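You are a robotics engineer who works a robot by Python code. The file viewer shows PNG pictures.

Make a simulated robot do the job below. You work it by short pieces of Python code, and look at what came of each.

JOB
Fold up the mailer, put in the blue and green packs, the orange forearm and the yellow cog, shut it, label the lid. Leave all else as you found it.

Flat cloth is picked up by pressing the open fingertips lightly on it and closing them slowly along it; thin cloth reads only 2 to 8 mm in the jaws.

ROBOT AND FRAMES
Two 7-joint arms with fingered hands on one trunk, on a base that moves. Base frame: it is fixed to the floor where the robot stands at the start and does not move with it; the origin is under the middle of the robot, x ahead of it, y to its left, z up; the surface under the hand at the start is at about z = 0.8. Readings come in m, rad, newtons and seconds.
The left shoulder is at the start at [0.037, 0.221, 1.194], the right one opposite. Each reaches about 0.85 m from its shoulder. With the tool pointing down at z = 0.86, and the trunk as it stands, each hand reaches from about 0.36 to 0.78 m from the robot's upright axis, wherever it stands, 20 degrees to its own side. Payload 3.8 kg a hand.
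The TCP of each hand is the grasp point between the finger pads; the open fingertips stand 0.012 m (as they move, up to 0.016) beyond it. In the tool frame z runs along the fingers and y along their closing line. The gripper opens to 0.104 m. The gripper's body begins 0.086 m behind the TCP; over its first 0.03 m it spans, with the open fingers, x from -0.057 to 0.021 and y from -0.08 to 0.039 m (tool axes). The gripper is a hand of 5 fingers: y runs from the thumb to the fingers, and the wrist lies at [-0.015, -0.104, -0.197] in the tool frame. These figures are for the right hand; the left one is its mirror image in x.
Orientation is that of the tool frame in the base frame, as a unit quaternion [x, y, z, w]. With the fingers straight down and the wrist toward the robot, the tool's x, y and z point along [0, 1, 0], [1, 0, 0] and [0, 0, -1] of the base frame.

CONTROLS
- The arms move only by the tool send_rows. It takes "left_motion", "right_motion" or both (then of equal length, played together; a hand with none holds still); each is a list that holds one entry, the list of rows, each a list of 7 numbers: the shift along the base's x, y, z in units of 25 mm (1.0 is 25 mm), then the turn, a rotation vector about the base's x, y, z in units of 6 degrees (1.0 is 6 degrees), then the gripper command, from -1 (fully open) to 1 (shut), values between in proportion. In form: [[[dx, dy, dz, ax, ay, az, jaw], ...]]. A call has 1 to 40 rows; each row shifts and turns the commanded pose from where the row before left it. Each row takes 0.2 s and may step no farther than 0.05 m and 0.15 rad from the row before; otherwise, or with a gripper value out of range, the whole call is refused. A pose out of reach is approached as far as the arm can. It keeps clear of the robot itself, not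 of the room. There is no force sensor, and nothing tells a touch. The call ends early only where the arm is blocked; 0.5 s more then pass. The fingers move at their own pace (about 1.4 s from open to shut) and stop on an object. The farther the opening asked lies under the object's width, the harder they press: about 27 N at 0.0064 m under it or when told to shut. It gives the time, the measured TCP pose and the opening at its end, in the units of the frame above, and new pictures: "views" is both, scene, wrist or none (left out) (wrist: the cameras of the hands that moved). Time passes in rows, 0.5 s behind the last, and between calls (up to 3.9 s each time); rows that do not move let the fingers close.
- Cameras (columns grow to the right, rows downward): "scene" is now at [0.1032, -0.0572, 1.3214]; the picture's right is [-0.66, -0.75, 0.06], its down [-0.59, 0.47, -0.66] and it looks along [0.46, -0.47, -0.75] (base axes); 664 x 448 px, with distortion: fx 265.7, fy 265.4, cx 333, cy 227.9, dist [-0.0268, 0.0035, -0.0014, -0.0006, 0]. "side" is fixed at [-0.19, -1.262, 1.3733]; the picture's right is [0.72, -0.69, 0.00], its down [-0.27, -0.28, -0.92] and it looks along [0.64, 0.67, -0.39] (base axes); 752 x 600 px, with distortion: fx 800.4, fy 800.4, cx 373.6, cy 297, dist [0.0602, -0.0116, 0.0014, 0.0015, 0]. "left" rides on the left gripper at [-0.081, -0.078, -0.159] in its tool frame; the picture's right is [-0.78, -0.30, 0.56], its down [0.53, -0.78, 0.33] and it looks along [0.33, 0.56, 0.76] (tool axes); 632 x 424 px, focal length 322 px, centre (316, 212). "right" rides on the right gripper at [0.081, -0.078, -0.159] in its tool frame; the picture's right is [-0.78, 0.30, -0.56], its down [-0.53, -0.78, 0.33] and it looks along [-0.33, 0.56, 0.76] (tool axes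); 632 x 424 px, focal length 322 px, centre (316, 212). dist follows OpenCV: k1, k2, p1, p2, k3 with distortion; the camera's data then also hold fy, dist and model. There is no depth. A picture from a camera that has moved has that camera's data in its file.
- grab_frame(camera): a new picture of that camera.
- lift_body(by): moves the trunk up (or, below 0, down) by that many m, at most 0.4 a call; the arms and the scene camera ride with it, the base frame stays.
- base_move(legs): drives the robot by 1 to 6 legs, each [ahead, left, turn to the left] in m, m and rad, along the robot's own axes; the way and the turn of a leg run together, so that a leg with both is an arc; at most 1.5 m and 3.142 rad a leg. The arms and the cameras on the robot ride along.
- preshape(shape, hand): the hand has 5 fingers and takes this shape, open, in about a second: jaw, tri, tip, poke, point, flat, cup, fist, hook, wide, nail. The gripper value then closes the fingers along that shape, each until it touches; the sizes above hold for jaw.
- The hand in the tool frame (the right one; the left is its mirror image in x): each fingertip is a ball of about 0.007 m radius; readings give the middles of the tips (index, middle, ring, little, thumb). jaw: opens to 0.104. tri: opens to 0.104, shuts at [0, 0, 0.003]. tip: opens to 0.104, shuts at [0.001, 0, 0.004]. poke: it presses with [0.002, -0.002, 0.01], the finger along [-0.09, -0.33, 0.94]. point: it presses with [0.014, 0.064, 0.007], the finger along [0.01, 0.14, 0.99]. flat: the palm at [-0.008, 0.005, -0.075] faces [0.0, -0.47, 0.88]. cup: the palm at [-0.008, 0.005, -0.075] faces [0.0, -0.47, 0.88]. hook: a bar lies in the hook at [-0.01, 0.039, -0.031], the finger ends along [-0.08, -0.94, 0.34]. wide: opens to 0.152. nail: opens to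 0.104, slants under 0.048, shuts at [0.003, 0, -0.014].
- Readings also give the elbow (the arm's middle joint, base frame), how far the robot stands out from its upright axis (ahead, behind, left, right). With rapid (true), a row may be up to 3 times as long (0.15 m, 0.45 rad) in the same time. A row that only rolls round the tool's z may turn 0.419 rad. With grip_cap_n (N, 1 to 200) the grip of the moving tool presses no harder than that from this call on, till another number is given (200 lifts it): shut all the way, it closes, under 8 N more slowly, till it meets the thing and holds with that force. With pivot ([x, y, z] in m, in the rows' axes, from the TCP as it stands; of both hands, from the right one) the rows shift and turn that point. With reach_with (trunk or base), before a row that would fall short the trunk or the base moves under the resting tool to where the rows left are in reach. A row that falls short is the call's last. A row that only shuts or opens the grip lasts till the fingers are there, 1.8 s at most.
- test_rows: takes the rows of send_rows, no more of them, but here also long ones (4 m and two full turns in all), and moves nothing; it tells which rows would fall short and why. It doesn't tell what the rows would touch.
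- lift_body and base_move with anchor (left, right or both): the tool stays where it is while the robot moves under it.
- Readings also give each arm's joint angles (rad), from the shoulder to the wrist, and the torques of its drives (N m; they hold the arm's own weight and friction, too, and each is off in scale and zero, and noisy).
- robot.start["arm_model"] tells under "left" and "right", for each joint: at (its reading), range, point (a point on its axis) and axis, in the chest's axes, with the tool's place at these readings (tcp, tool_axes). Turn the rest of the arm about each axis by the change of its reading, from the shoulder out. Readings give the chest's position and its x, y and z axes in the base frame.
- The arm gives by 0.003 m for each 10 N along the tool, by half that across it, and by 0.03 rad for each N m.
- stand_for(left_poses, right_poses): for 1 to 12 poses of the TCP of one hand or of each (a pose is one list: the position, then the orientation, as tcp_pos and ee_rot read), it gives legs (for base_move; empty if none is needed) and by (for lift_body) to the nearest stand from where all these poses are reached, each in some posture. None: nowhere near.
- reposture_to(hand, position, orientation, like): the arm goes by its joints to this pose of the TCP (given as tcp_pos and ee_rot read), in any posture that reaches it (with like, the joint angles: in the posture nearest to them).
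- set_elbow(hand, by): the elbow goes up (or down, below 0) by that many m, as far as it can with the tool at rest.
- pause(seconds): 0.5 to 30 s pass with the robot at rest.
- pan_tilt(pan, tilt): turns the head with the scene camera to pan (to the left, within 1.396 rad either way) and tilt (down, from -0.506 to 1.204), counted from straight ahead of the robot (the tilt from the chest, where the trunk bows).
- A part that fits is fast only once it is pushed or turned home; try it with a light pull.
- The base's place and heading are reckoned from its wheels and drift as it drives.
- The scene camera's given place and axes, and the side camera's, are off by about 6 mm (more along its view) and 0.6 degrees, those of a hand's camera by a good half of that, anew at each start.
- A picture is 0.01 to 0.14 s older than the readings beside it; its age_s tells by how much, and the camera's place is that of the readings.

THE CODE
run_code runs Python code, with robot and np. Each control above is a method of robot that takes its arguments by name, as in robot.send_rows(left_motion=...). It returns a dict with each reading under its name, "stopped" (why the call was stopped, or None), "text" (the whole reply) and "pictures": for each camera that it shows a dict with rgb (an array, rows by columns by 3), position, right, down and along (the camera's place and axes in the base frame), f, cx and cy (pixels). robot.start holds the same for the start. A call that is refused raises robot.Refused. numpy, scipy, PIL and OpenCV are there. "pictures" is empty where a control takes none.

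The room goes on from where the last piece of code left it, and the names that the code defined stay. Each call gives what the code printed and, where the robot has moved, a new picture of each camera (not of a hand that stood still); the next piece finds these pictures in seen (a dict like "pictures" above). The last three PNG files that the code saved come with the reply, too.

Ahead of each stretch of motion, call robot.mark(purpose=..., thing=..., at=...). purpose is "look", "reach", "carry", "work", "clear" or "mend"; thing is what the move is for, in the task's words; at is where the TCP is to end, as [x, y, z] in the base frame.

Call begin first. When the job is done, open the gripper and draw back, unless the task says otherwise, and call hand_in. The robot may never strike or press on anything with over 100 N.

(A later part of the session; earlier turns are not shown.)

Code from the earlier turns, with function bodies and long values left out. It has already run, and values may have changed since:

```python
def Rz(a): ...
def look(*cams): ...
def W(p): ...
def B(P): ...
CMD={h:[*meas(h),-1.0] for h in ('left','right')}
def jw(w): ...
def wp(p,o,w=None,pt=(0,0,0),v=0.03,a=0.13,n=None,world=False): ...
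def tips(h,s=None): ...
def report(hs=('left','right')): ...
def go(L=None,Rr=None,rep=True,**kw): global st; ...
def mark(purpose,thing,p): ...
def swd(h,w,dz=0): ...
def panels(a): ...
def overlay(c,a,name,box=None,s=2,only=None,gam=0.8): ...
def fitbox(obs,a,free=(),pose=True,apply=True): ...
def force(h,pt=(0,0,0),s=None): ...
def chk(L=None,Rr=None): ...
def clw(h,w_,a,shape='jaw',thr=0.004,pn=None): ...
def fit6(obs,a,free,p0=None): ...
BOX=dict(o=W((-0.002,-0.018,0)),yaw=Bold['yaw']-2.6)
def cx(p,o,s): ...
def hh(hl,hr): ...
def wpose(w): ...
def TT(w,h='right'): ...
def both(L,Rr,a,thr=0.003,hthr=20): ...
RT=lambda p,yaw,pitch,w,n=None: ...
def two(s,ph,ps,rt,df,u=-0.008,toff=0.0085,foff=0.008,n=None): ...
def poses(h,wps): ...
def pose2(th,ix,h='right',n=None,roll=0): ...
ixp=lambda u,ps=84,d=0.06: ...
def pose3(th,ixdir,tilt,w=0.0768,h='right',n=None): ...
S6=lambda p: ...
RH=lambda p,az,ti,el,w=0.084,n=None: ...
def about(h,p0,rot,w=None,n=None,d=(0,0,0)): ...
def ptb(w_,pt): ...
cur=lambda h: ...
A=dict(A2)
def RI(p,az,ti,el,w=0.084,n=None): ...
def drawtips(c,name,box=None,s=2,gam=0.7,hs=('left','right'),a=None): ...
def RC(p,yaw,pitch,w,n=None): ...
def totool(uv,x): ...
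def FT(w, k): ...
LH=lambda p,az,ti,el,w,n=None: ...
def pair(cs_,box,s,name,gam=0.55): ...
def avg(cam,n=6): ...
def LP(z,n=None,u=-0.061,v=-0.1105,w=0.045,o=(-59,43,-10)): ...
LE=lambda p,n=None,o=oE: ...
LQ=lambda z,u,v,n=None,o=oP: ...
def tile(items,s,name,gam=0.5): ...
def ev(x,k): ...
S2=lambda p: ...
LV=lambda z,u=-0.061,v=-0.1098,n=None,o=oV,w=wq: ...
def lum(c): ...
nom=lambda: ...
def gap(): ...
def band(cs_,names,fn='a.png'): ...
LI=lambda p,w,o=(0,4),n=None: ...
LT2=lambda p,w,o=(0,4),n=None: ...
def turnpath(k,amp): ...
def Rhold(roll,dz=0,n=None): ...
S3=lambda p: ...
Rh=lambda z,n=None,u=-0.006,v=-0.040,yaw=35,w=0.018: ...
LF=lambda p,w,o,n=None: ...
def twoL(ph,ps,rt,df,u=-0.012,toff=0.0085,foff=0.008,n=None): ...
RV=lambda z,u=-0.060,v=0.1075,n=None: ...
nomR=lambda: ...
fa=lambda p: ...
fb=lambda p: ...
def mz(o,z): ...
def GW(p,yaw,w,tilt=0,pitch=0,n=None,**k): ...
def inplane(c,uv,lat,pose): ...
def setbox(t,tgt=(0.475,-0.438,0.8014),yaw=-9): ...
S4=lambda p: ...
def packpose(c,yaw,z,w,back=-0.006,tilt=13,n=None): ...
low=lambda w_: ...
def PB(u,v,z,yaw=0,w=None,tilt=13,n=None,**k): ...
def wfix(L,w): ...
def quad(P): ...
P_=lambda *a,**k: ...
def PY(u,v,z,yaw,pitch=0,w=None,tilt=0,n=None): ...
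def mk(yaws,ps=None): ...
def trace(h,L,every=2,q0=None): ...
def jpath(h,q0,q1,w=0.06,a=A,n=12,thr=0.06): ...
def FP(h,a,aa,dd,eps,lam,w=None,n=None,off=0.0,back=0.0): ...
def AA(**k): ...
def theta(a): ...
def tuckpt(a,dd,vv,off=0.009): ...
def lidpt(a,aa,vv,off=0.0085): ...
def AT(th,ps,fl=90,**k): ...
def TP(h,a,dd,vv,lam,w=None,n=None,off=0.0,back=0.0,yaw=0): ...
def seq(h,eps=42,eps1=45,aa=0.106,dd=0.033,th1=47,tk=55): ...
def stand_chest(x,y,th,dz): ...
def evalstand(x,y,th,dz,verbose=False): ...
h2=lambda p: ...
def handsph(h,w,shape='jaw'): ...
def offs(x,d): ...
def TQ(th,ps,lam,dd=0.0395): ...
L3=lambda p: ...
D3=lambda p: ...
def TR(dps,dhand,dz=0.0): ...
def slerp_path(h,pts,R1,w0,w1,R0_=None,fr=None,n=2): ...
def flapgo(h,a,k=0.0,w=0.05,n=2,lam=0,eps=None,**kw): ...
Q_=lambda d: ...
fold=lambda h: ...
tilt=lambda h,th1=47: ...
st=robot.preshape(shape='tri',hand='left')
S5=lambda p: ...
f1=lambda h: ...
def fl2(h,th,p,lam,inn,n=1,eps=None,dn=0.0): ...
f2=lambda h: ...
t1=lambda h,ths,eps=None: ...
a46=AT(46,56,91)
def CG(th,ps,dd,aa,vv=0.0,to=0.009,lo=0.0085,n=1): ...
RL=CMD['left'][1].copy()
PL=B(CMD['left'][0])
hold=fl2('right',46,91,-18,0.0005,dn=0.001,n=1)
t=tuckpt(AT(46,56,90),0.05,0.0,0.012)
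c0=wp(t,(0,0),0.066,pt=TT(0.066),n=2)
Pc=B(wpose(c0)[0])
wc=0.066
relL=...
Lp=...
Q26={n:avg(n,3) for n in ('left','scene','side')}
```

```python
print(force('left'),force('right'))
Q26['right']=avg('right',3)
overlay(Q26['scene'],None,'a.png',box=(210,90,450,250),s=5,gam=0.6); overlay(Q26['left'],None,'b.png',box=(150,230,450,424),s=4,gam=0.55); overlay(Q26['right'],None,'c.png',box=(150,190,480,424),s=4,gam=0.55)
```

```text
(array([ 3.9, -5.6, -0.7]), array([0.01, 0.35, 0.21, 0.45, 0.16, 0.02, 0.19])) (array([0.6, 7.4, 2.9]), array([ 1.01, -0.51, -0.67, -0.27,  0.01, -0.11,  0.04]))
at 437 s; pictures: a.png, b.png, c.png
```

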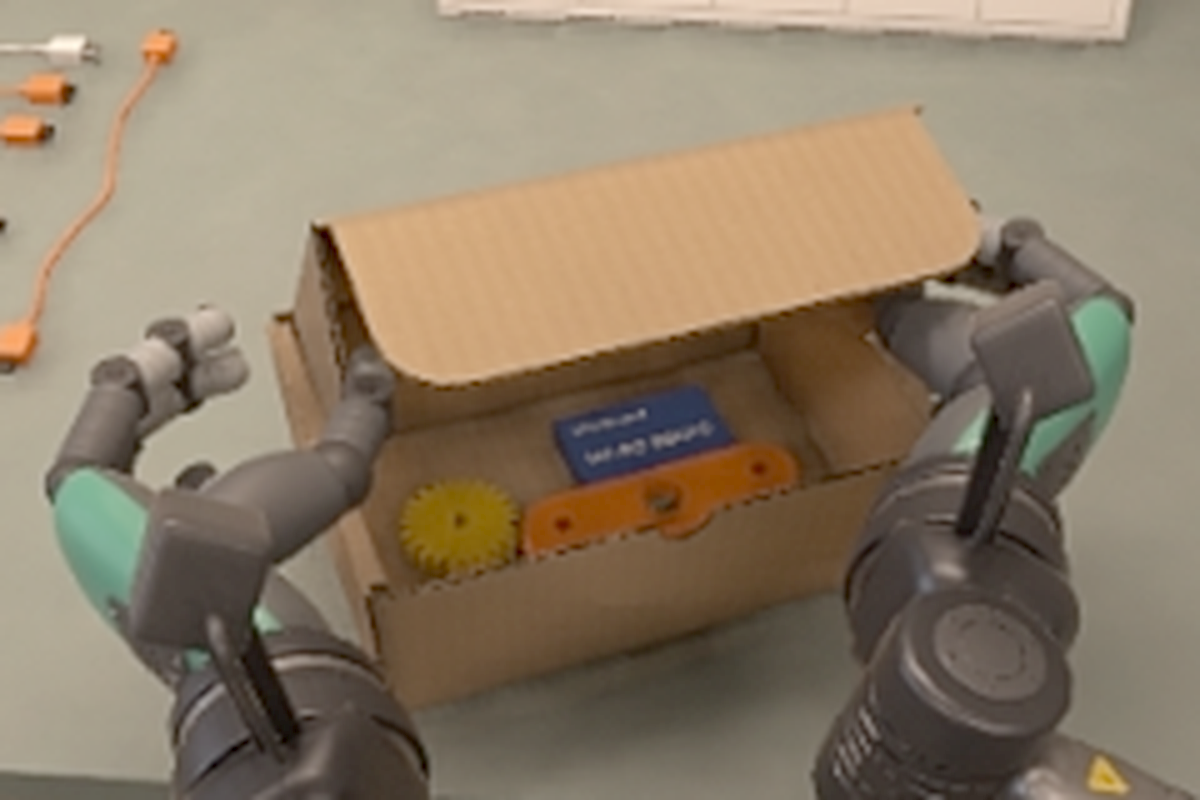

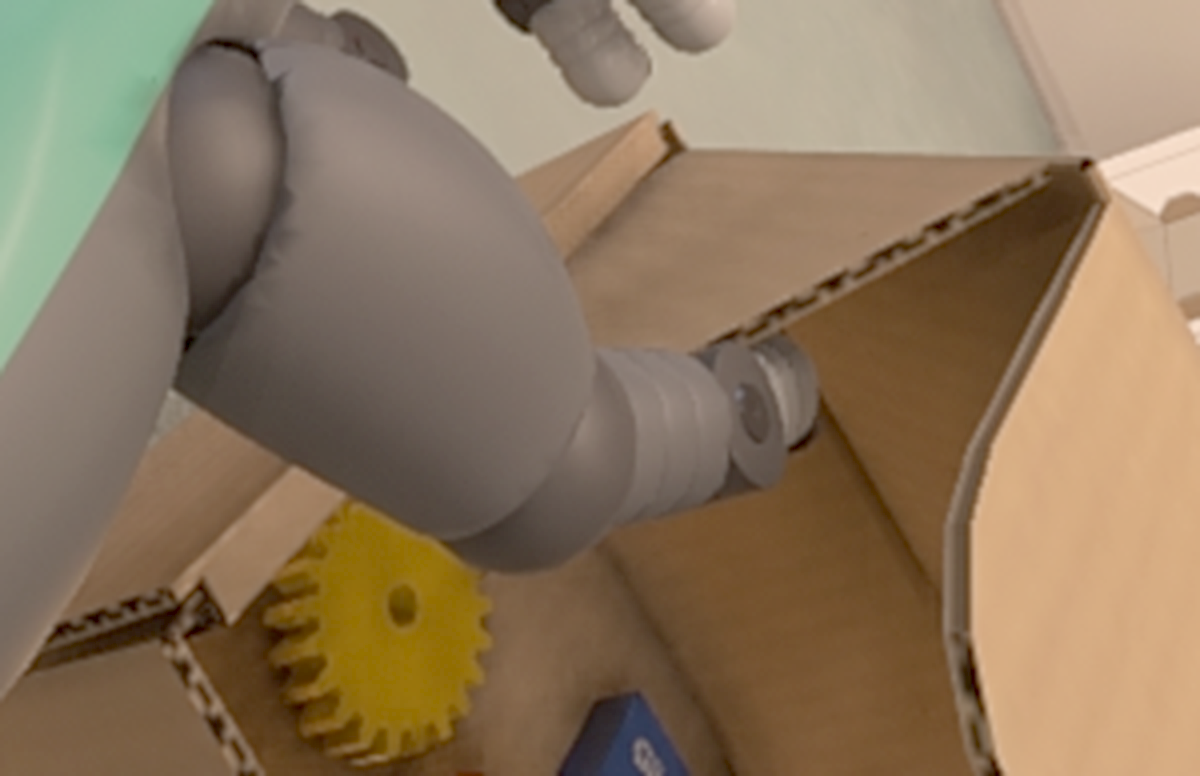

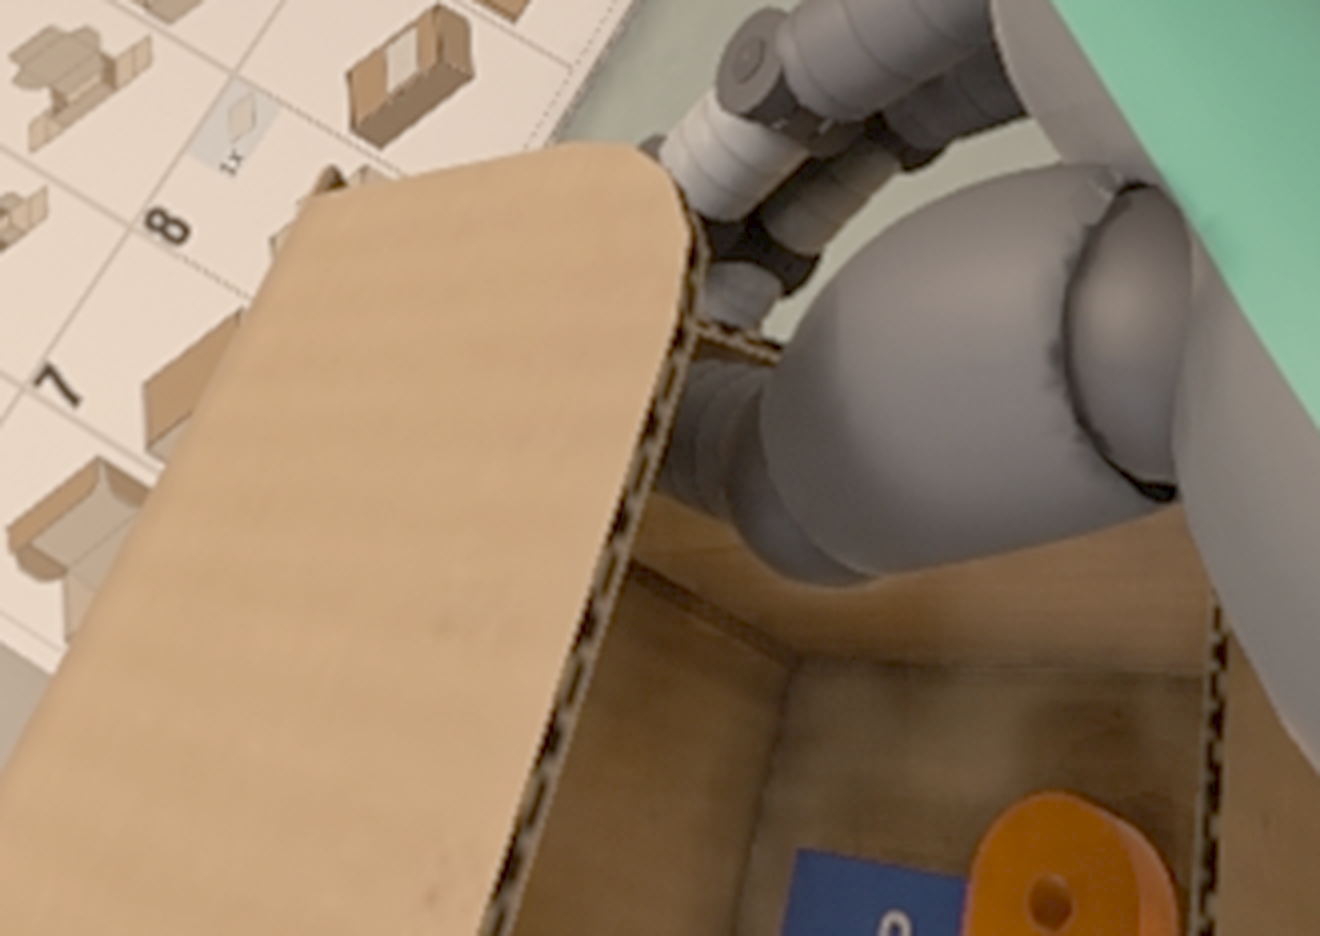

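```python
r_,l_,s_,d_=Q26['right'],Q26['left'],Q26['scene'],Q26['side']
S5=lambda p:cx(p,(210,90),5); L4=lambda p:cx(p,(150,230),4); R4=lambda p:cx(p,(150,190),4); D4=lambda p:cx(p,(200,140),4)
obs=[(s_,S5((315,224)),'lid',.293,.105),(s_,S5((920,106)),'lid',.293,-.105),(s_,S5((277,317)),'B',.149,.113),(s_,S5((372,592)),'F',-.149,.113),(s_,S5((445,385)),'tuck',.362,.085),
(l_,L4((1088,162)),'lid',.293,.105),(l_,L4((668,122)),'B',.149,.113),(l_,L4((170,635)),'F',-.149,.113),(l_,L4((958,640)),'tuck',.362,.085),
(r_,R4((330,170)),'lid',.293,-.105),(r_,R4((795,655)),'base',.0725,-.108),
(d_,D4((138,458)),'lid',.293,.105),(d_,D4((672,557)),'lid',.293,-.105),(d_,D4((792,738)),'B',.149,-.113),(d_,D4((789,925)),'base',.074,-.1165),(d_,D4((625,1105)),'base',-.074,-.1165)]
a=AT(46,56,90); p6,a6=fit6(obs,a,('lid','tuck'),p0=np.r_[-0.03,0.01,0,0,0,0.3]); print(theta(a6))
fitbox(obs,a,('lid','tuck'),apply=False)
```

```text
t [-0.028   0.0153 -0.0052] rot [ 1.6 -1.8 16.2] {'lid': 41.8, 'tuck': 64.2} res [2.8 2.9 0.6 3.2 2.7 6.6 2.8 7.2 9.1 5.2 4.1 4.1 2.4 3.1 2.7 5.9]
51.890106259290995
shift [-0.0334  0.0115] turn 15.57 {'lid': np.float64(44.3), 'tuck': np.float64(60.9)} res [3.3 2.6 1.6 2.3 4.  9.  4.9 7.6 9.9 7.9 9.2 1.4 3.5 1.4 2.3 2.1]
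at 437 s; pictures: none, as the robot has not moved
```

```python
Bs=dict(o=BOX['o'].copy(),yaw=BOX['yaw'])
a=AT(50,60,90); fitbox(obs,a,('lid','tuck','B'),apply=True); print(theta(a),BOX)
drawtips(r_,'a.png',hs=('right',),a=a); drawtips(l_,'b.png',hs=('left',),a=a); overlay(d_,a,'c.png',box=(200,140,480,440),s=4)
report()
```

```text
shift [-0.0345  0.0103] turn 15.76 {'lid': np.float64(50.4), 'tuck': np.float64(59.3), 'B': np.float64(81.1)} res [ 2.9  3.2  0.9  3.2  3.6  9.8  4.   2.9  6.8  7.4 10.2  2.8  2.5  3.1  2.5  2.5]
48.429206184898966 {'o': array([ 0.4681, -0.4433,  0.8014]), 'yaw': np.float64(21.026395976322725)}
left tcp [-0.0116  0.1254  0.1326] err mm [-0.  -1.2  0.8] deg 0.7 w 0.0363 
   index [0.0071 0.1423 0.1387] thumb [-0.0297  0.0951  0.137 ] elbow [-0.28  0.47  0.07] 
   q [0.363, 0.503, -0.944, 2.206, -0.963, -1.553, 2.887] tau [6.73, 2.72, 5.98, 6.54, -1.68, -0.83, 0.42]
right tcp [-0.0189 -0.1111  0.128 ] err mm [0.1 3.5 3.1] deg 0.6 w 0.0001 
   index [-0.0158 -0.1143  0.1359] thumb [-0.0153 -0.0979  0.1278] elbow [-0.48 -0.21  0.11] 
   q [0.581, 0.6, -0.972, 2.039, -0.74, -1.344, 2.932] tau [9.89, 5.27, 5.41, 0.92, -1.1, -1.57, 0.04]
at 437 s; pictures: a.png, b.png, c.png
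```

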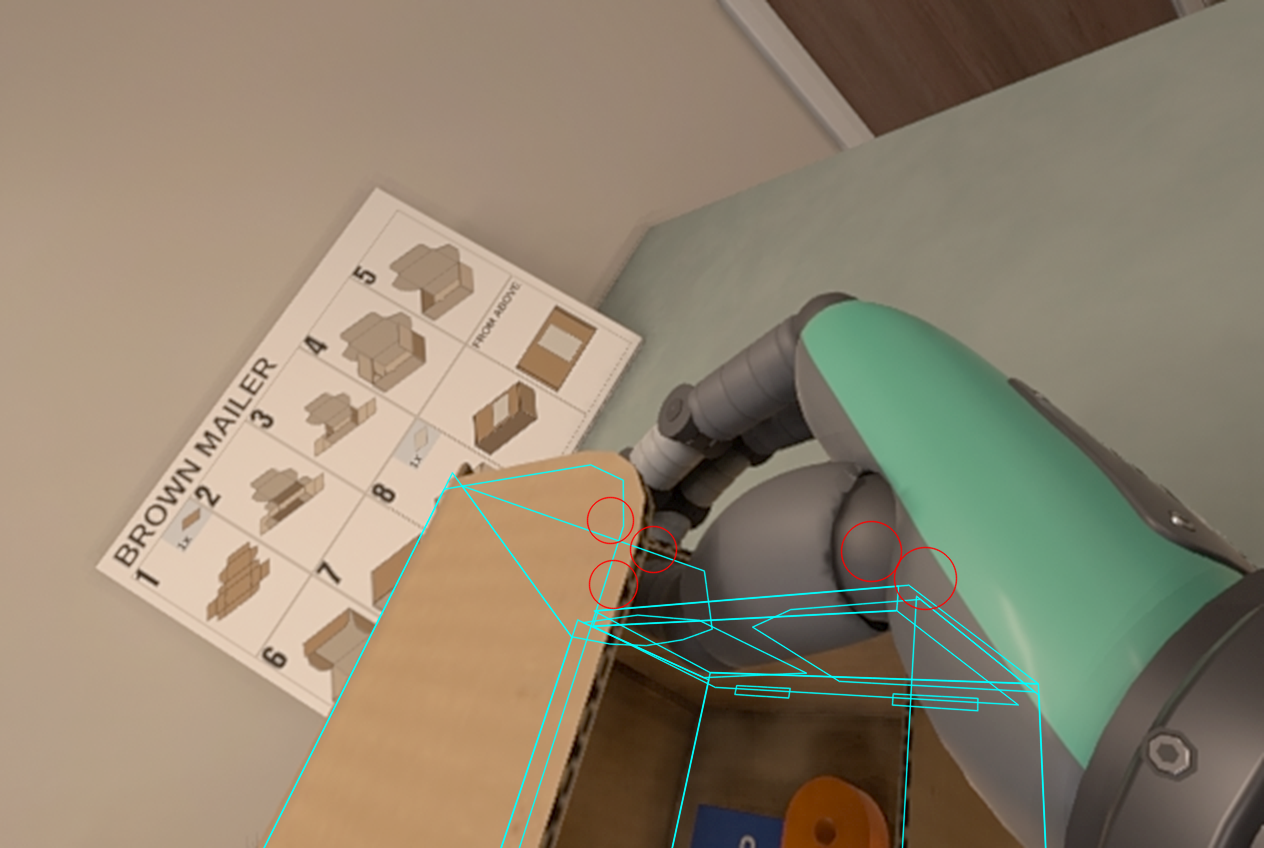

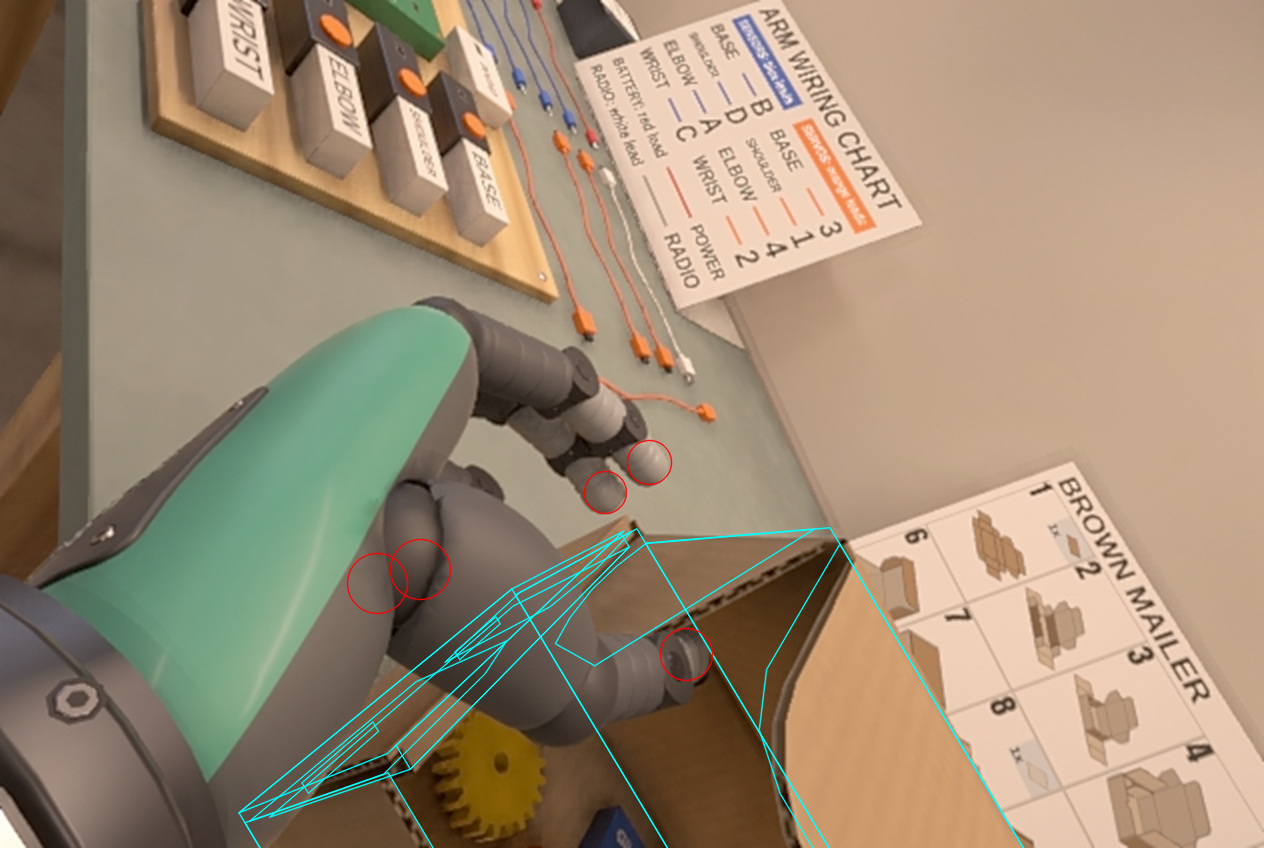

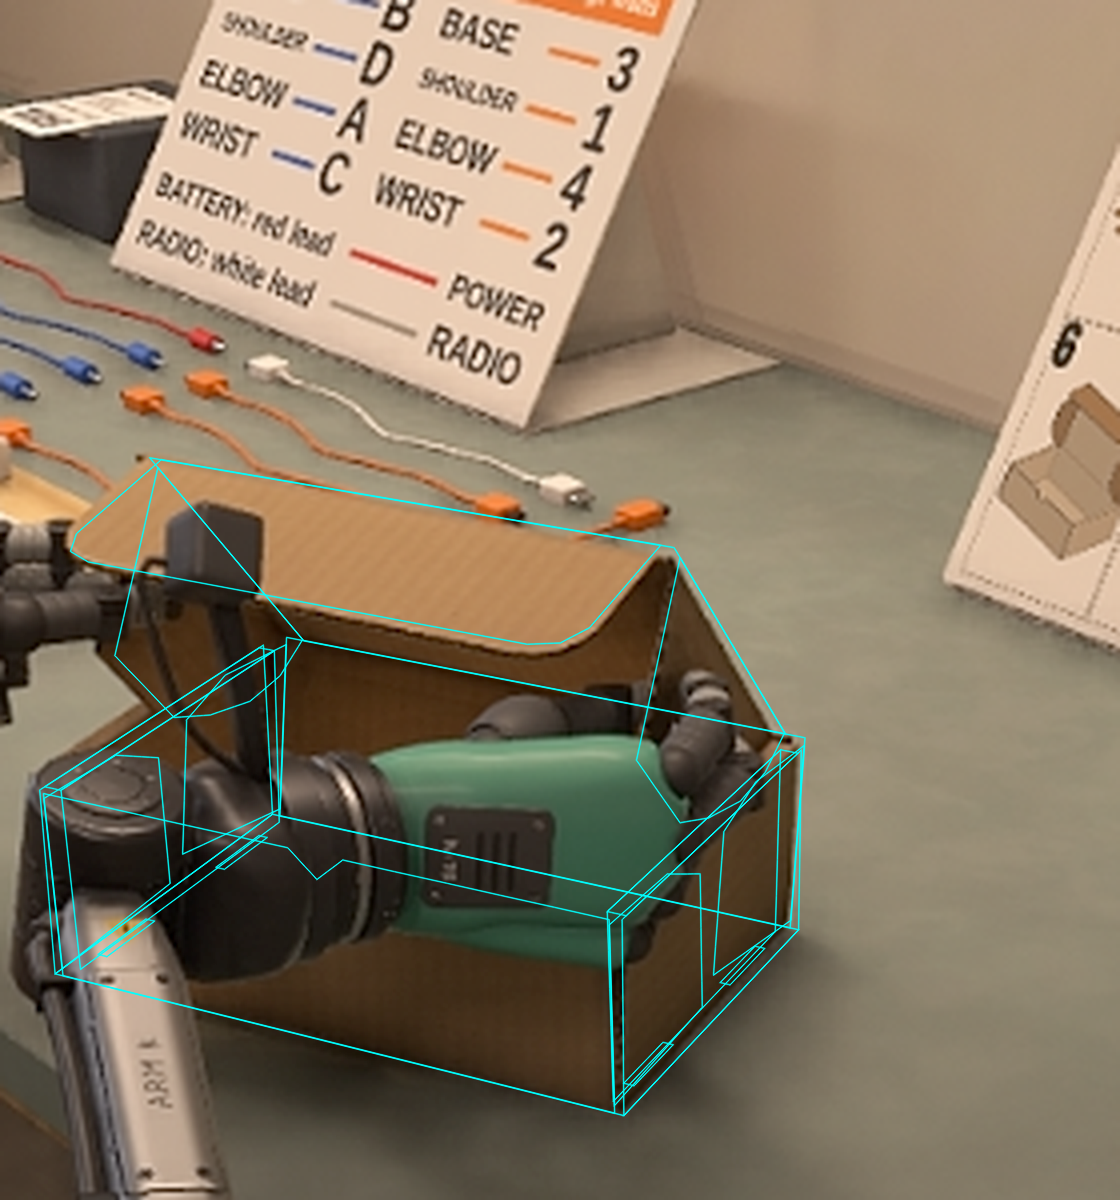

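```python
a['B']=86.3; a['lid']=180-86.3-48; A['B']=86.3
BOX['o']=BOX['o']+Rz(BOX['yaw'])@np.array([0.003,-0.003,0])
pr=CMD['right'][0]+CMD['right'][1]@np.array([0,-0.0015,0.003]); print('right pinch',B(pr))
RL=CMD['left'][1].copy()
pl=W([B(pr)[0]-0.001,B(pr)[1]+0.2095,0.1255])
PT=(0,-0.0015,0.003)
def arcL(d,w,n=1): return wp(pr+Rz(d)@(pl-pr),RL,w,pt=PT,world=True,n=n)
L1=[arcL(0,0.03,n=2),arcL(0,0.0)]
L2=[arcL(-d,0.0) for d in (4,8,12,16,19)]
print(B(pl),{k[0]+':'+k[1]:v for k,v in clw('left',dict(L1[-1],j=jw(0.003)),a,thr=0.012).items()})
print([hh(wpose(x),(CMD['right'][0],CMD['right'][1],0.003)) for x in L2])
if chk(L1+L2):
    mark('mend','mailer',L2[-1]); go(L1,None,grip_cap_n=9); print(st['left_fingertips'],force('left'),force('right'))
    Q27=look('left','scene'); overlay(Q27['scene'],None,'a.png',box=(210,90,450,250),s=5,gam=0.6)
```

```text
right pinch [-0.0191 -0.1101  0.1246]
[-0.0201  0.0994  0.1255] {'flL:index': 5, 'flL:index_tip': -6, 'flL:middle_tip': -7, 'flL:middle': 4, 'flL:thumb': 2, 'flL:thumb_tip': 3, 'oL:little': 11, 'sL:little': 11}
[(57, 'wrist', 'wrist'), (56, 'wrist', 'wrist'), (55, 'wrist', 'wrist'), (55, 'wrist', 'wrist'), (55, 'wrist', 'wrist')]
8 rows: ok
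left tcp [-0.0203  0.1037  0.1244] err mm [ 1.4  1.3 -1.1] deg 0.5 w 0.0102 
   index [-0.012   0.1083  0.1324] thumb [-0.0254  0.0916  0.1256] elbow [-0.28  0.45  0.06] 
   q [0.382, 0.417, -0.981, 2.135, -1.005, -1.564, 2.876] tau [7.96, -1.64, 2.53, 6.83, -0.94, 1.05, 0.06]
[[-0.0092, 0.0075, 0.0037], [0.0079, 0.01, 0.0039], [0.0236, -0.0066, -0.0632], [0.0362, -0.0066, -0.0673], [0.0, -0.0129, 0.0025]] (array([ 2.6,  3.1, -0.1]), array([ 0.7 , -0.4 , -0.02,  0.29,  0.12, -0.09,  0.01])) (array([-2.1, -1.1,  3.4]), array([ 0.33, -0.63, -0.17, -0.16,  0.04, -0.06,  0.11]))
at 441 s; pictures: scene, right, left, side, a.png
```

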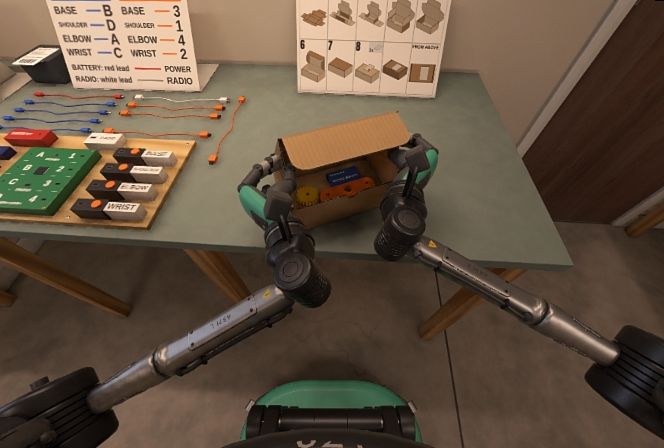

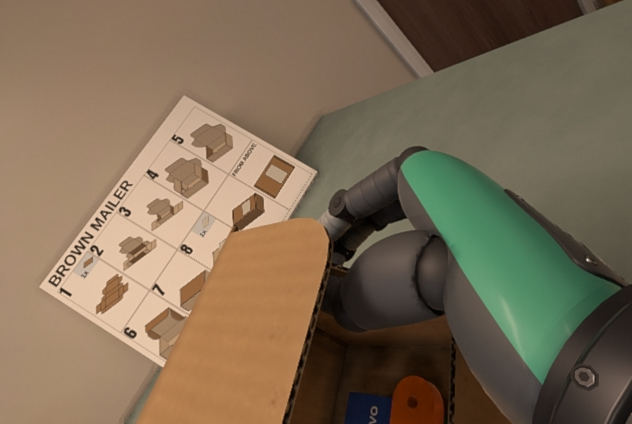

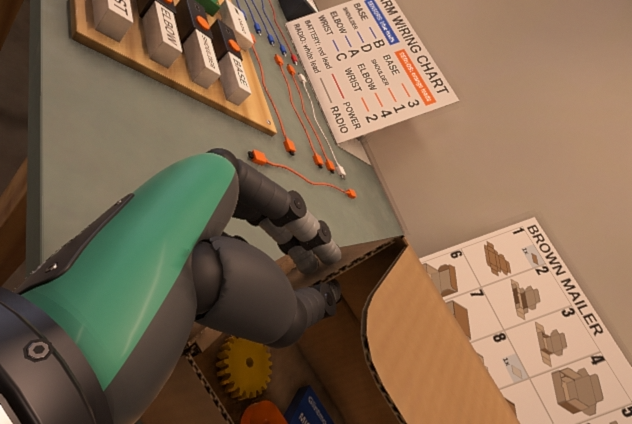

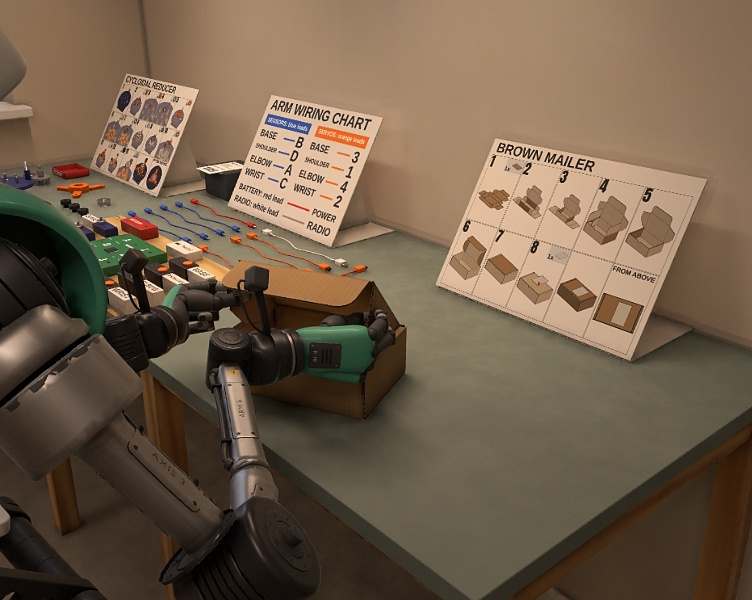

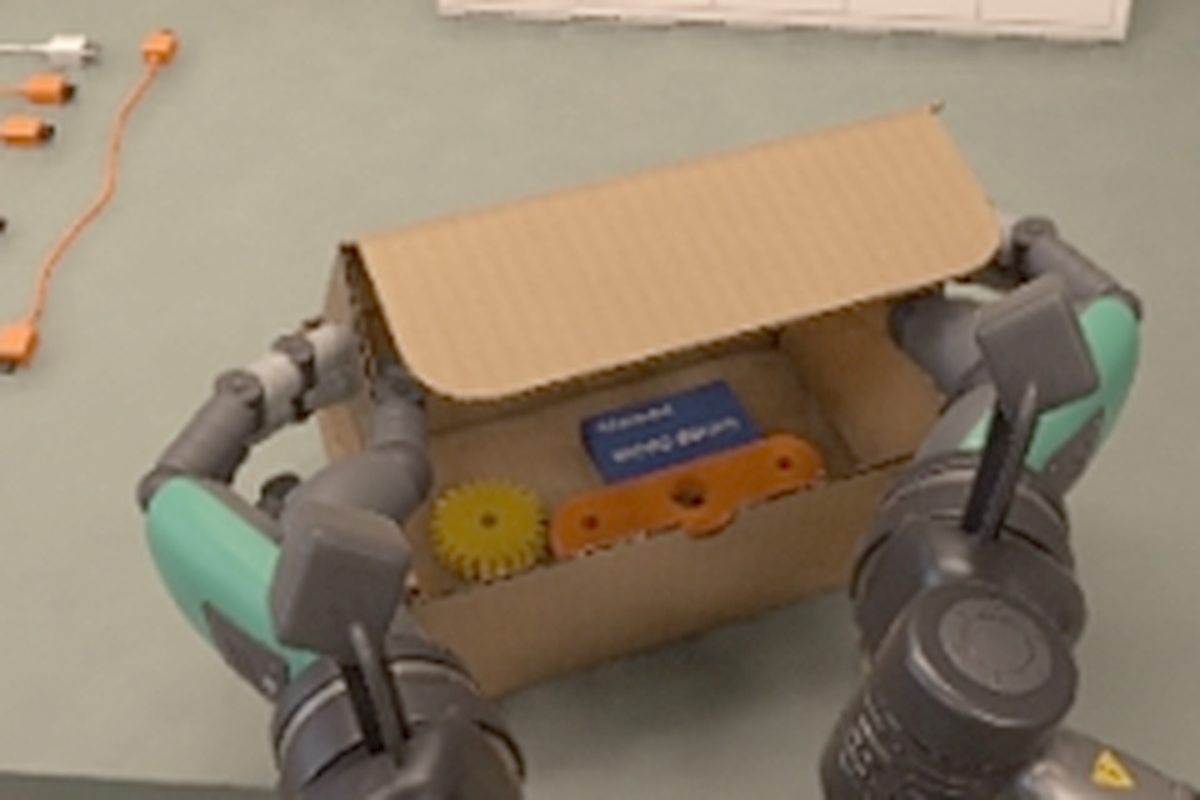

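```python
go(L2,None); print(force('left'),force('right'))
op=dict(L2[-1],j=jw(0.036),n=1)
mark('clear','left lid flap',op); go([op],None,grip_cap_n=12); print(st['left_fingertips'],force('left'),force('right'))
Q28={n:avg(n,3) for n in ('left','scene','side','right')}
BOX['o']=pr+Rz(-19)@(BOX['o']-pr); BOX['o'][2]=0.8014; BOX['yaw']-=19
a=AT(47,58,89)
drawtips(Q28['left'],'a.png',hs=('left',),a=a); overlay(Q28['side'],a,'b.png',box=(200,140,480,440),s=4); overlay(Q28['scene'],a,'c.png',box=(210,90,450,250),s=5,gam=0.6)
```

```text
left tcp [0.046  0.0918 0.1252] err mm [-0.5  0.5 -0.3] deg 0.3 w 0.0054 
   index [0.0522 0.0929 0.1341] thumb [0.0421 0.0816 0.1262] elbow [-0.27  0.43  0.07] 
   q [0.459, 0.368, -0.859, 1.972, -0.909, -1.41, 2.875] tau [9.75, -0.98, 3.17, 6.61, -0.72, 1.09, 0.07]
(array([-0.1,  3.6,  0.8]), array([ 0.48,  0.22,  0.09,  0.54,  0.17, -0.04,  0.05])) (array([-1.9, -3.2,  2.5]), array([ 0.18, -1.26, -0.13, -0.39, -0.  , -0.1 ,  0.1 ]))
left tcp [0.0475 0.0904 0.1248] err mm [ 0.9 -0.9 -0.7] deg 0.3 w 0.0361 
   index [0.0658 0.1088 0.1303] thumb [0.0344 0.0667 0.1271] elbow [-0.27  0.43  0.07] 
   q [0.459, 0.367, -0.86, 1.972, -0.909, -1.41, 2.873] tau [9.18, -0.02, 4.47, 6.27, -1.0, 0.42, 0.17]
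[[-0.0085, 0.0248, 0.004], [0.0089, 0.0251, 0.004], [0.0249, -0.0071, -0.0571], [0.0365, -0.0078, -0.0629], [0.0005, -0.027, 0.0027]] (array([-0.2,  0.2,  0.6]), array([ 0.06,  0.13,  0.26,  0.47,  0.14, -0.  ,  0.08])) (array([-1.2, -1.1,  2.6]), array([ 0.46, -0.63, -0.38, -0.31, -0.01, -0.07,  0.07]))
at 444 s; pictures: scene, left, side, a.png, b.png, c.png
```

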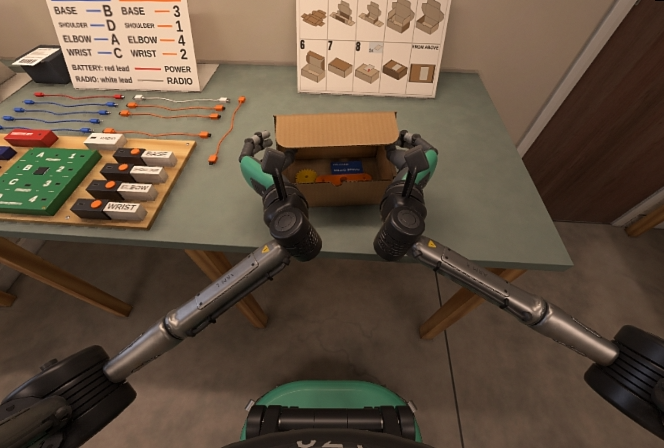

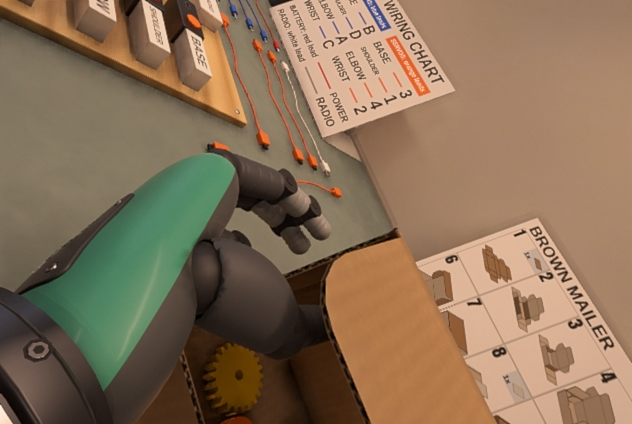

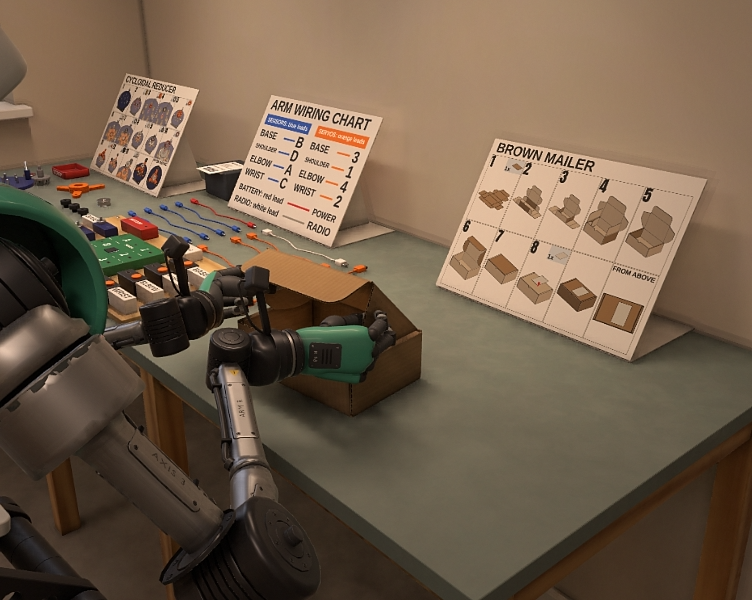

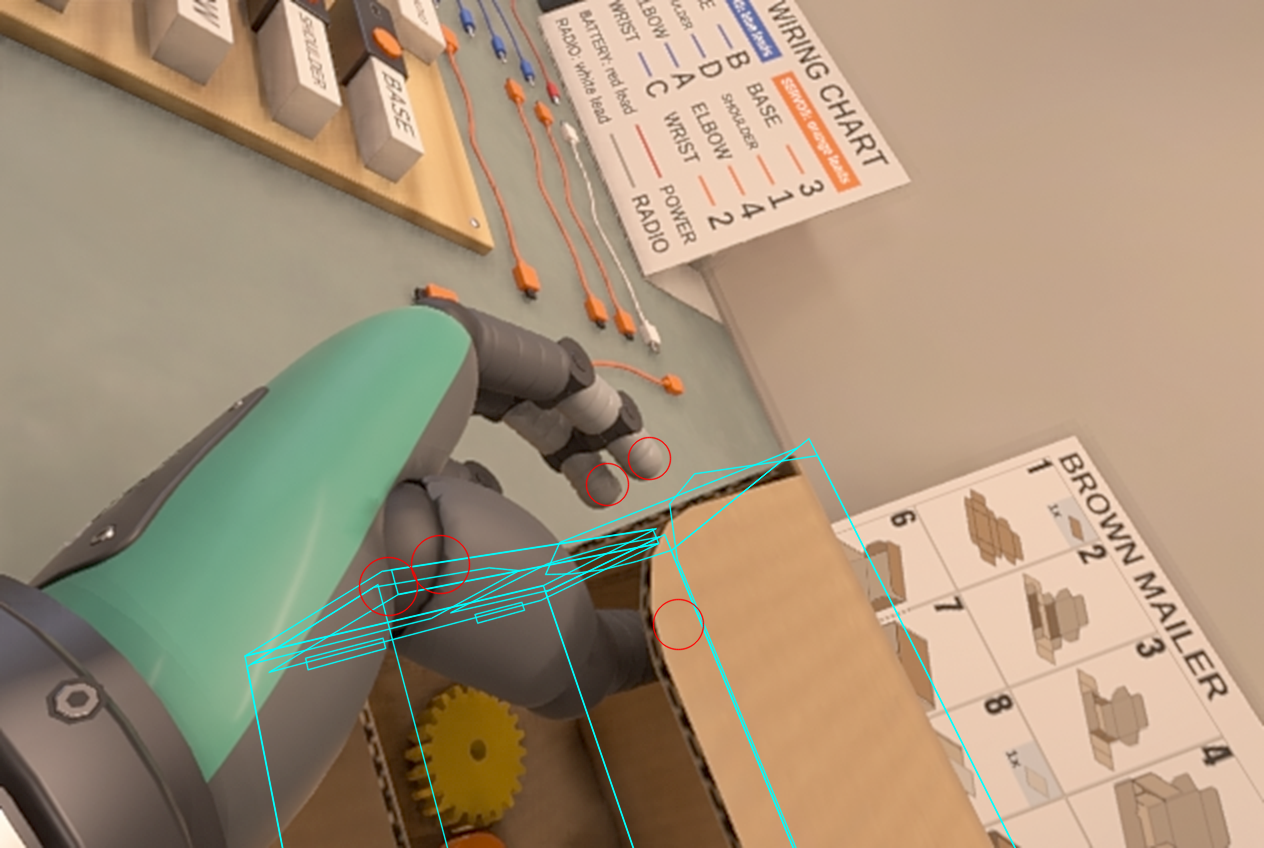

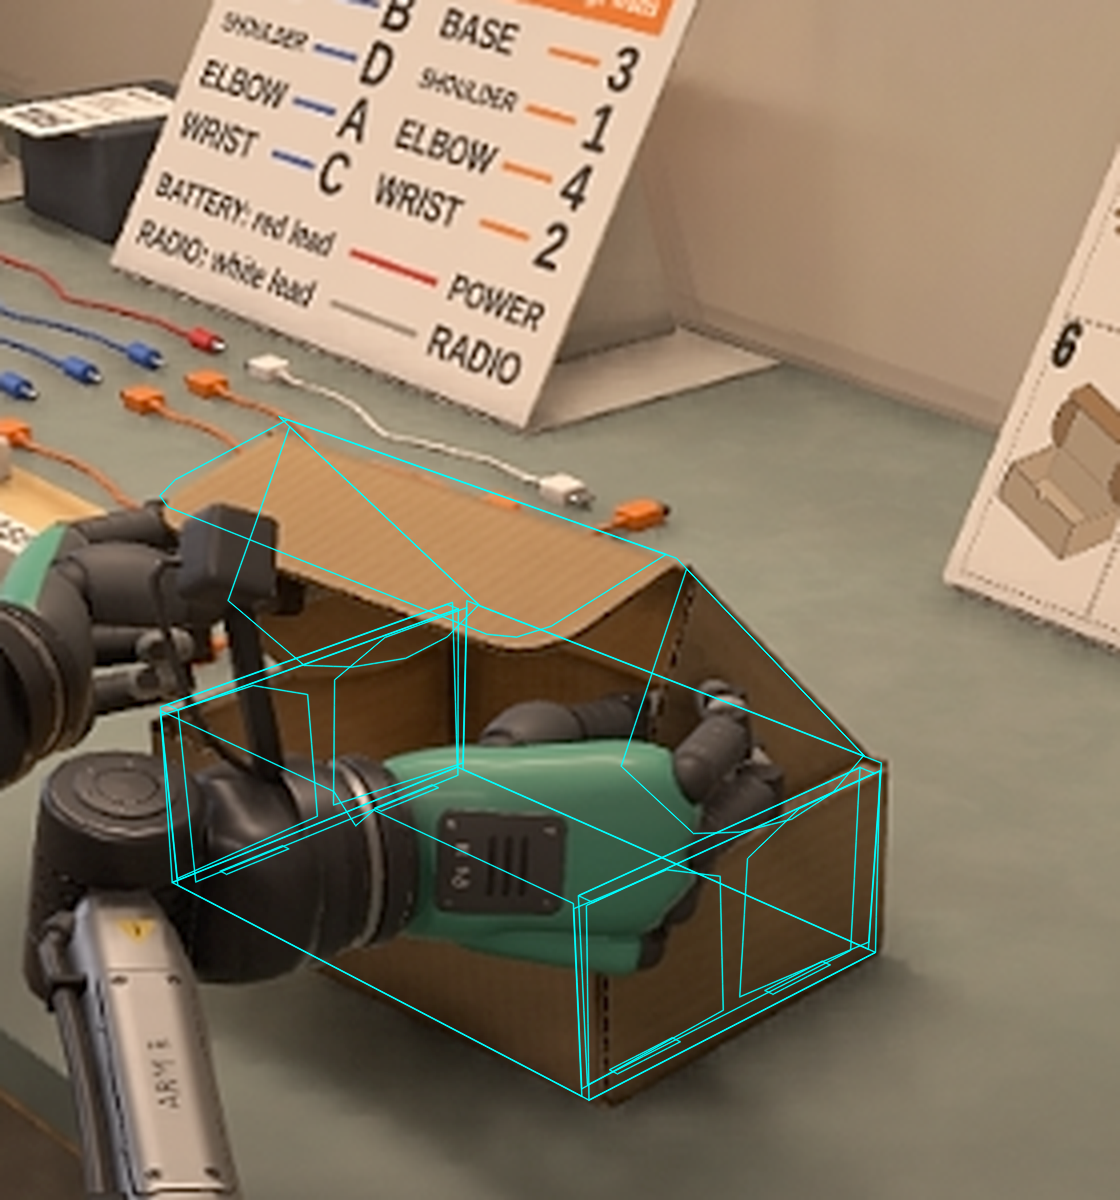

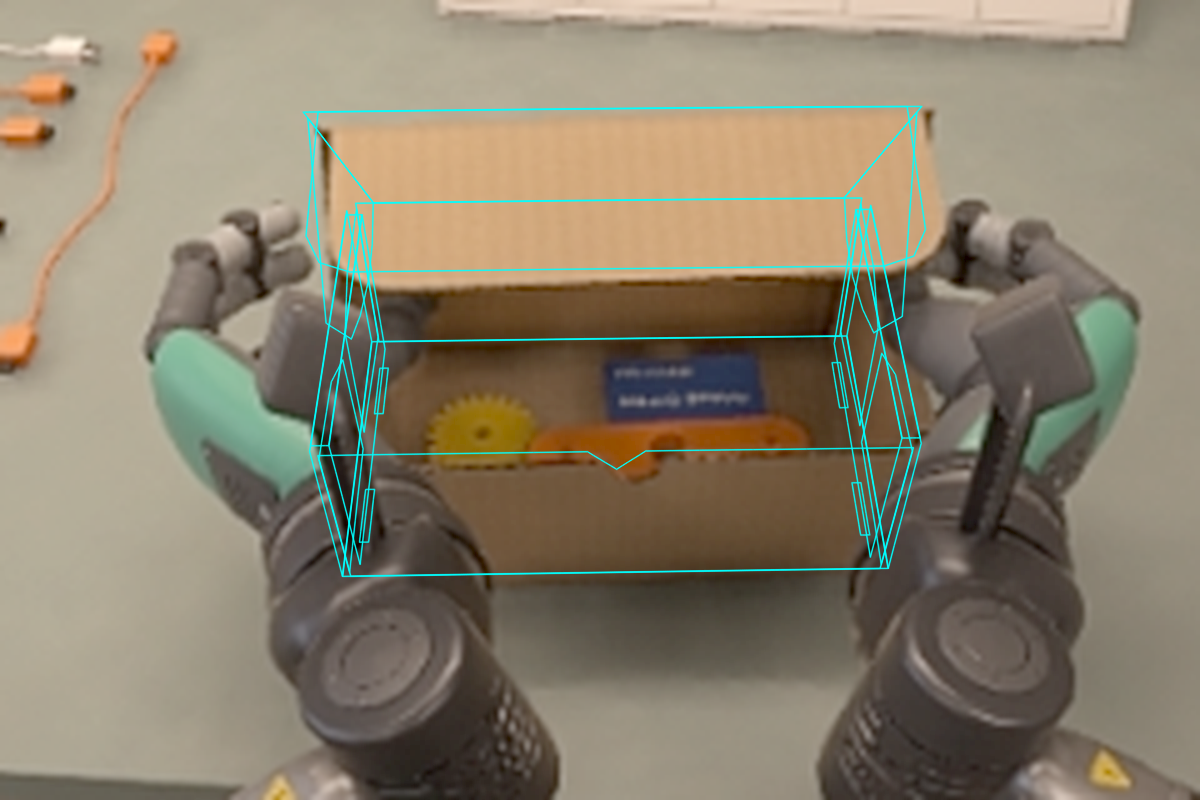

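```python
r_,l_,s_,d_=Q28['right'],Q28['left'],Q28['scene'],Q28['side']
obs=[(s_,S5((321,131)),'lid',.293,.105),(s_,S5((931,111)),'lid',.293,-.105),(s_,S5((385,289)),'tuck',.362,.085),(s_,S5((885,269)),'tuck',.362,-.085),
(l_,h2((792,457)),'lid',.293,.105),(l_,h2((657,662)),'tuck',.362,.085),(l_,h2((372,712)),'F',-.149,.098),
(d_,D4((268,432)),'lid',.293,.105),(d_,D4((688,566)),'lid',.293,-.105),(d_,D4((885,762)),'B',.149,-.113),(d_,D4((881,952)),'base',.074,-.1165),(d_,D4((607,1103)),'base',-.074,-.1165),(d_,D4((153,722)),'F',-.149,.113)]
obs.pop(6)
a=AT(47,58,89); fitbox(obs,a,('lid','tuck')); print(theta(a),BOX); aN=dict(a)
PL=B(CMD['left'][0]); print(PL,tips('left')[[0,4]],tips('right')[[0,4]])
TH=round(theta(a))
c0=CG(TH,61,0.05,0.122,to=0.009,lo=0.011,n=2); Pc=B(wpose(c0)[0]); wc=c0['info'][1]; print(c0['info'],Pc)
relL=[wp(PL+[-0.03,0.003,0.003],RL,0.036,n=2),wp(PL+[-0.066,0.012,0.006],RL,0.036,n=2)]
Lp=slerp_path('left',[(-0.09,0.17,0.148),(-0.05,0.187,0.19),(-0.03,0.13,0.225),(-0.03,0.05,0.228),(Pc[0],0.005,0.208)],c0['R'],0.036,wc,fr=[0.16,0.42,0.66,0.88,1.0],n=3)+[c0]
both(relL+Lp,None,a,thr=0.014,hthr=40)
print([swd('left',x) for x in relL+Lp]); chk(relL+Lp)
```

```text
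shift [-0.0053 -0.0047] turn 4.98 {'lid': np.float64(47.5), 'tuck': np.float64(58.0)} res [2.4 1.6 3.3 6.9 4.1 4.  2.8 1.6 1.3 1.6 3.6 2.6]
46.17415824949569 {'o': array([ 0.5037, -0.4488,  0.8014]), 'yaw': np.float64(7.004975525477253)}
[-0.008   0.1075  0.1255] [[ 0.0064  0.1292  0.1303]
 [-0.0138  0.0807  0.1271]] [[-0.0188 -0.1107  0.1316]
 [-0.0229 -0.0965  0.1263]]
(-2, np.float64(0.059)) [-0.0343 -0.      0.1764]
0  L {'F:little': 12, 'tuck:thumb': 13, 'eFL:little': 13, 'flL:thumb': 13, 'flL:thumb_tip': 13, 'oL:little': 10, 'sL:little': 10, 'iL:little': 14} R {}
1  L {'flL:thumb_tip': 12} R {}
21  L {'lid:middle_tip': 13, 'lid:index_tip': 14, 'tuck:thumb_tip': 13} R {}
22  L {'lid:middle': 12, 'lid:index': 13, 'lid:index_tip': 3, 'lid:middle_tip': 2, 'tuck:thumb': 8, 'tuck:thumb_tip': -2} R {}
[0.368, 0.339, 0.263, 0.264, 0.332, 0.415, 0.463, 0.461]
23 rows: ok
at 444 s; pictures: scene, side
```

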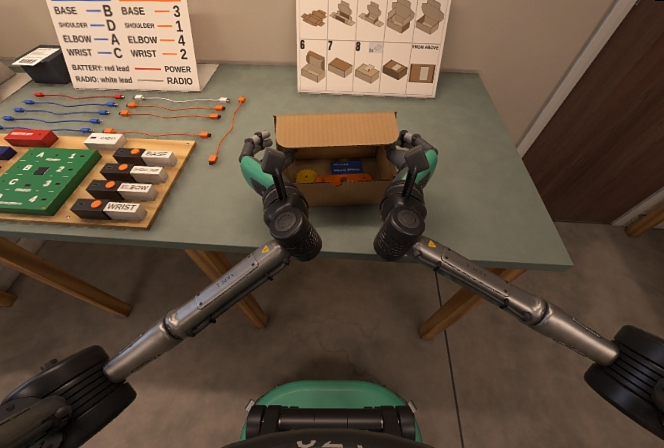

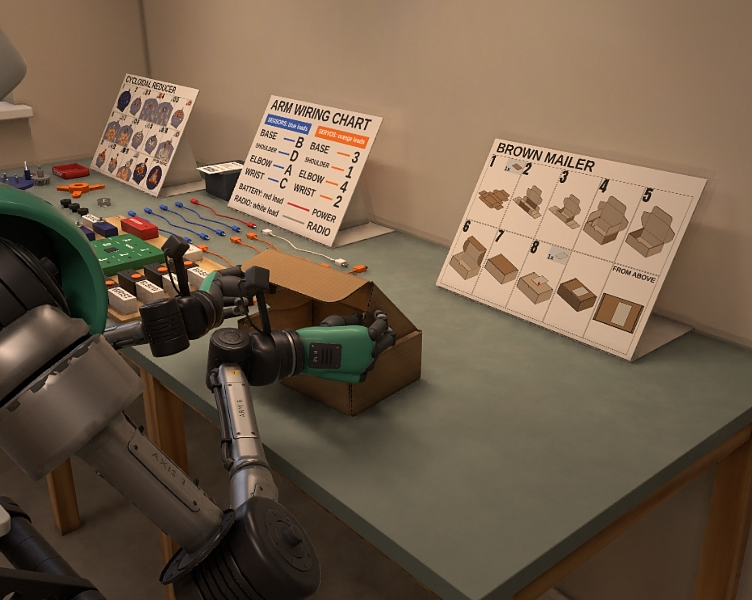

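```python
BOX['yaw']-=0.8
PL=B(CMD['left'][0])
c0=CG(TH,60,0.05,0.122,to=0.010,lo=0.011,n=2); Pc=B(wpose(c0)[0]); wc=c0['info'][1]
relL=[wp(PL+[-0.03,0.002,0.003],RL,0.036,n=2),wp(PL+[-0.066,0.010,0.006],RL,0.036,n=2)]
Lp=slerp_path('left',[(-0.09,0.17,0.148),(-0.05,0.187,0.19),(-0.03,0.13,0.225),(-0.03,0.05,0.228),(Pc[0],0.005,0.208)],c0['R'],0.036,wc,fr=[0.16,0.42,0.66,0.88,1.0],n=3)+[c0]
if chk(relL+Lp):
    mark('clear','left lid flap',relL[-1]); go(relL,None); f1_=force('left')[0]; f2_=force('right')[0]; print(f1_,f2_)
    c=look('scene')['scene']; dif=np.abs(c['rgb'][105:125,270:405].astype(float)-s_['rgb'][105:125,270:405]).mean(); print('lid change',dif)
    if np.abs(f1_[:2]).max()<2.5 and dif<8:
        mark('reach','lid',c0); go(Lp[:-1],None)
Q29={n:avg(n,3) for n in ('left','scene','side')}
drawtips(Q29['left'],'a.png',hs=('left',),a=aN); drawtips(Q29['side'],'b.png',box=(200,140,480,440),s=4,a=aN)
```

```text
23 rows: ok
left tcp [-0.0756  0.1191  0.1302] err mm [-0.1  1.7 -1.3] deg 0.3 w 0.0361 
   index [-0.0627  0.1416  0.1357] thumb [-0.0822  0.0928  0.1325] elbow [-0.44  0.37  0.06] 
   q [0.312, 0.435, -0.897, 2.182, -1.004, -1.494, 2.845] tau [6.3, 0.51, 3.79, 6.39, -0.97, 0.49, 0.17]
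[1.1 0.5 0.8] [ 0.1 -1.   2.8]
lid change 0.8141975308641975
left tcp [-0.0336  0.0067  0.2085] err mm [0.8 1.7 0.5] deg 0.4 w 0.0577 
   index [ 0.0019 -0.0019  0.2027] thumb [-0.0704  0.0077  0.2077] elbow [-0.22  0.29  0.26] 
   q [1.424, 0.239, -0.974, 1.641, 0.681, -1.873, 1.086] tau [15.52, -0.59, 6.42, 2.81, -0.56, 0.52, 0.16]
at 449 s; pictures: scene, left, side, a.png, b.png
```

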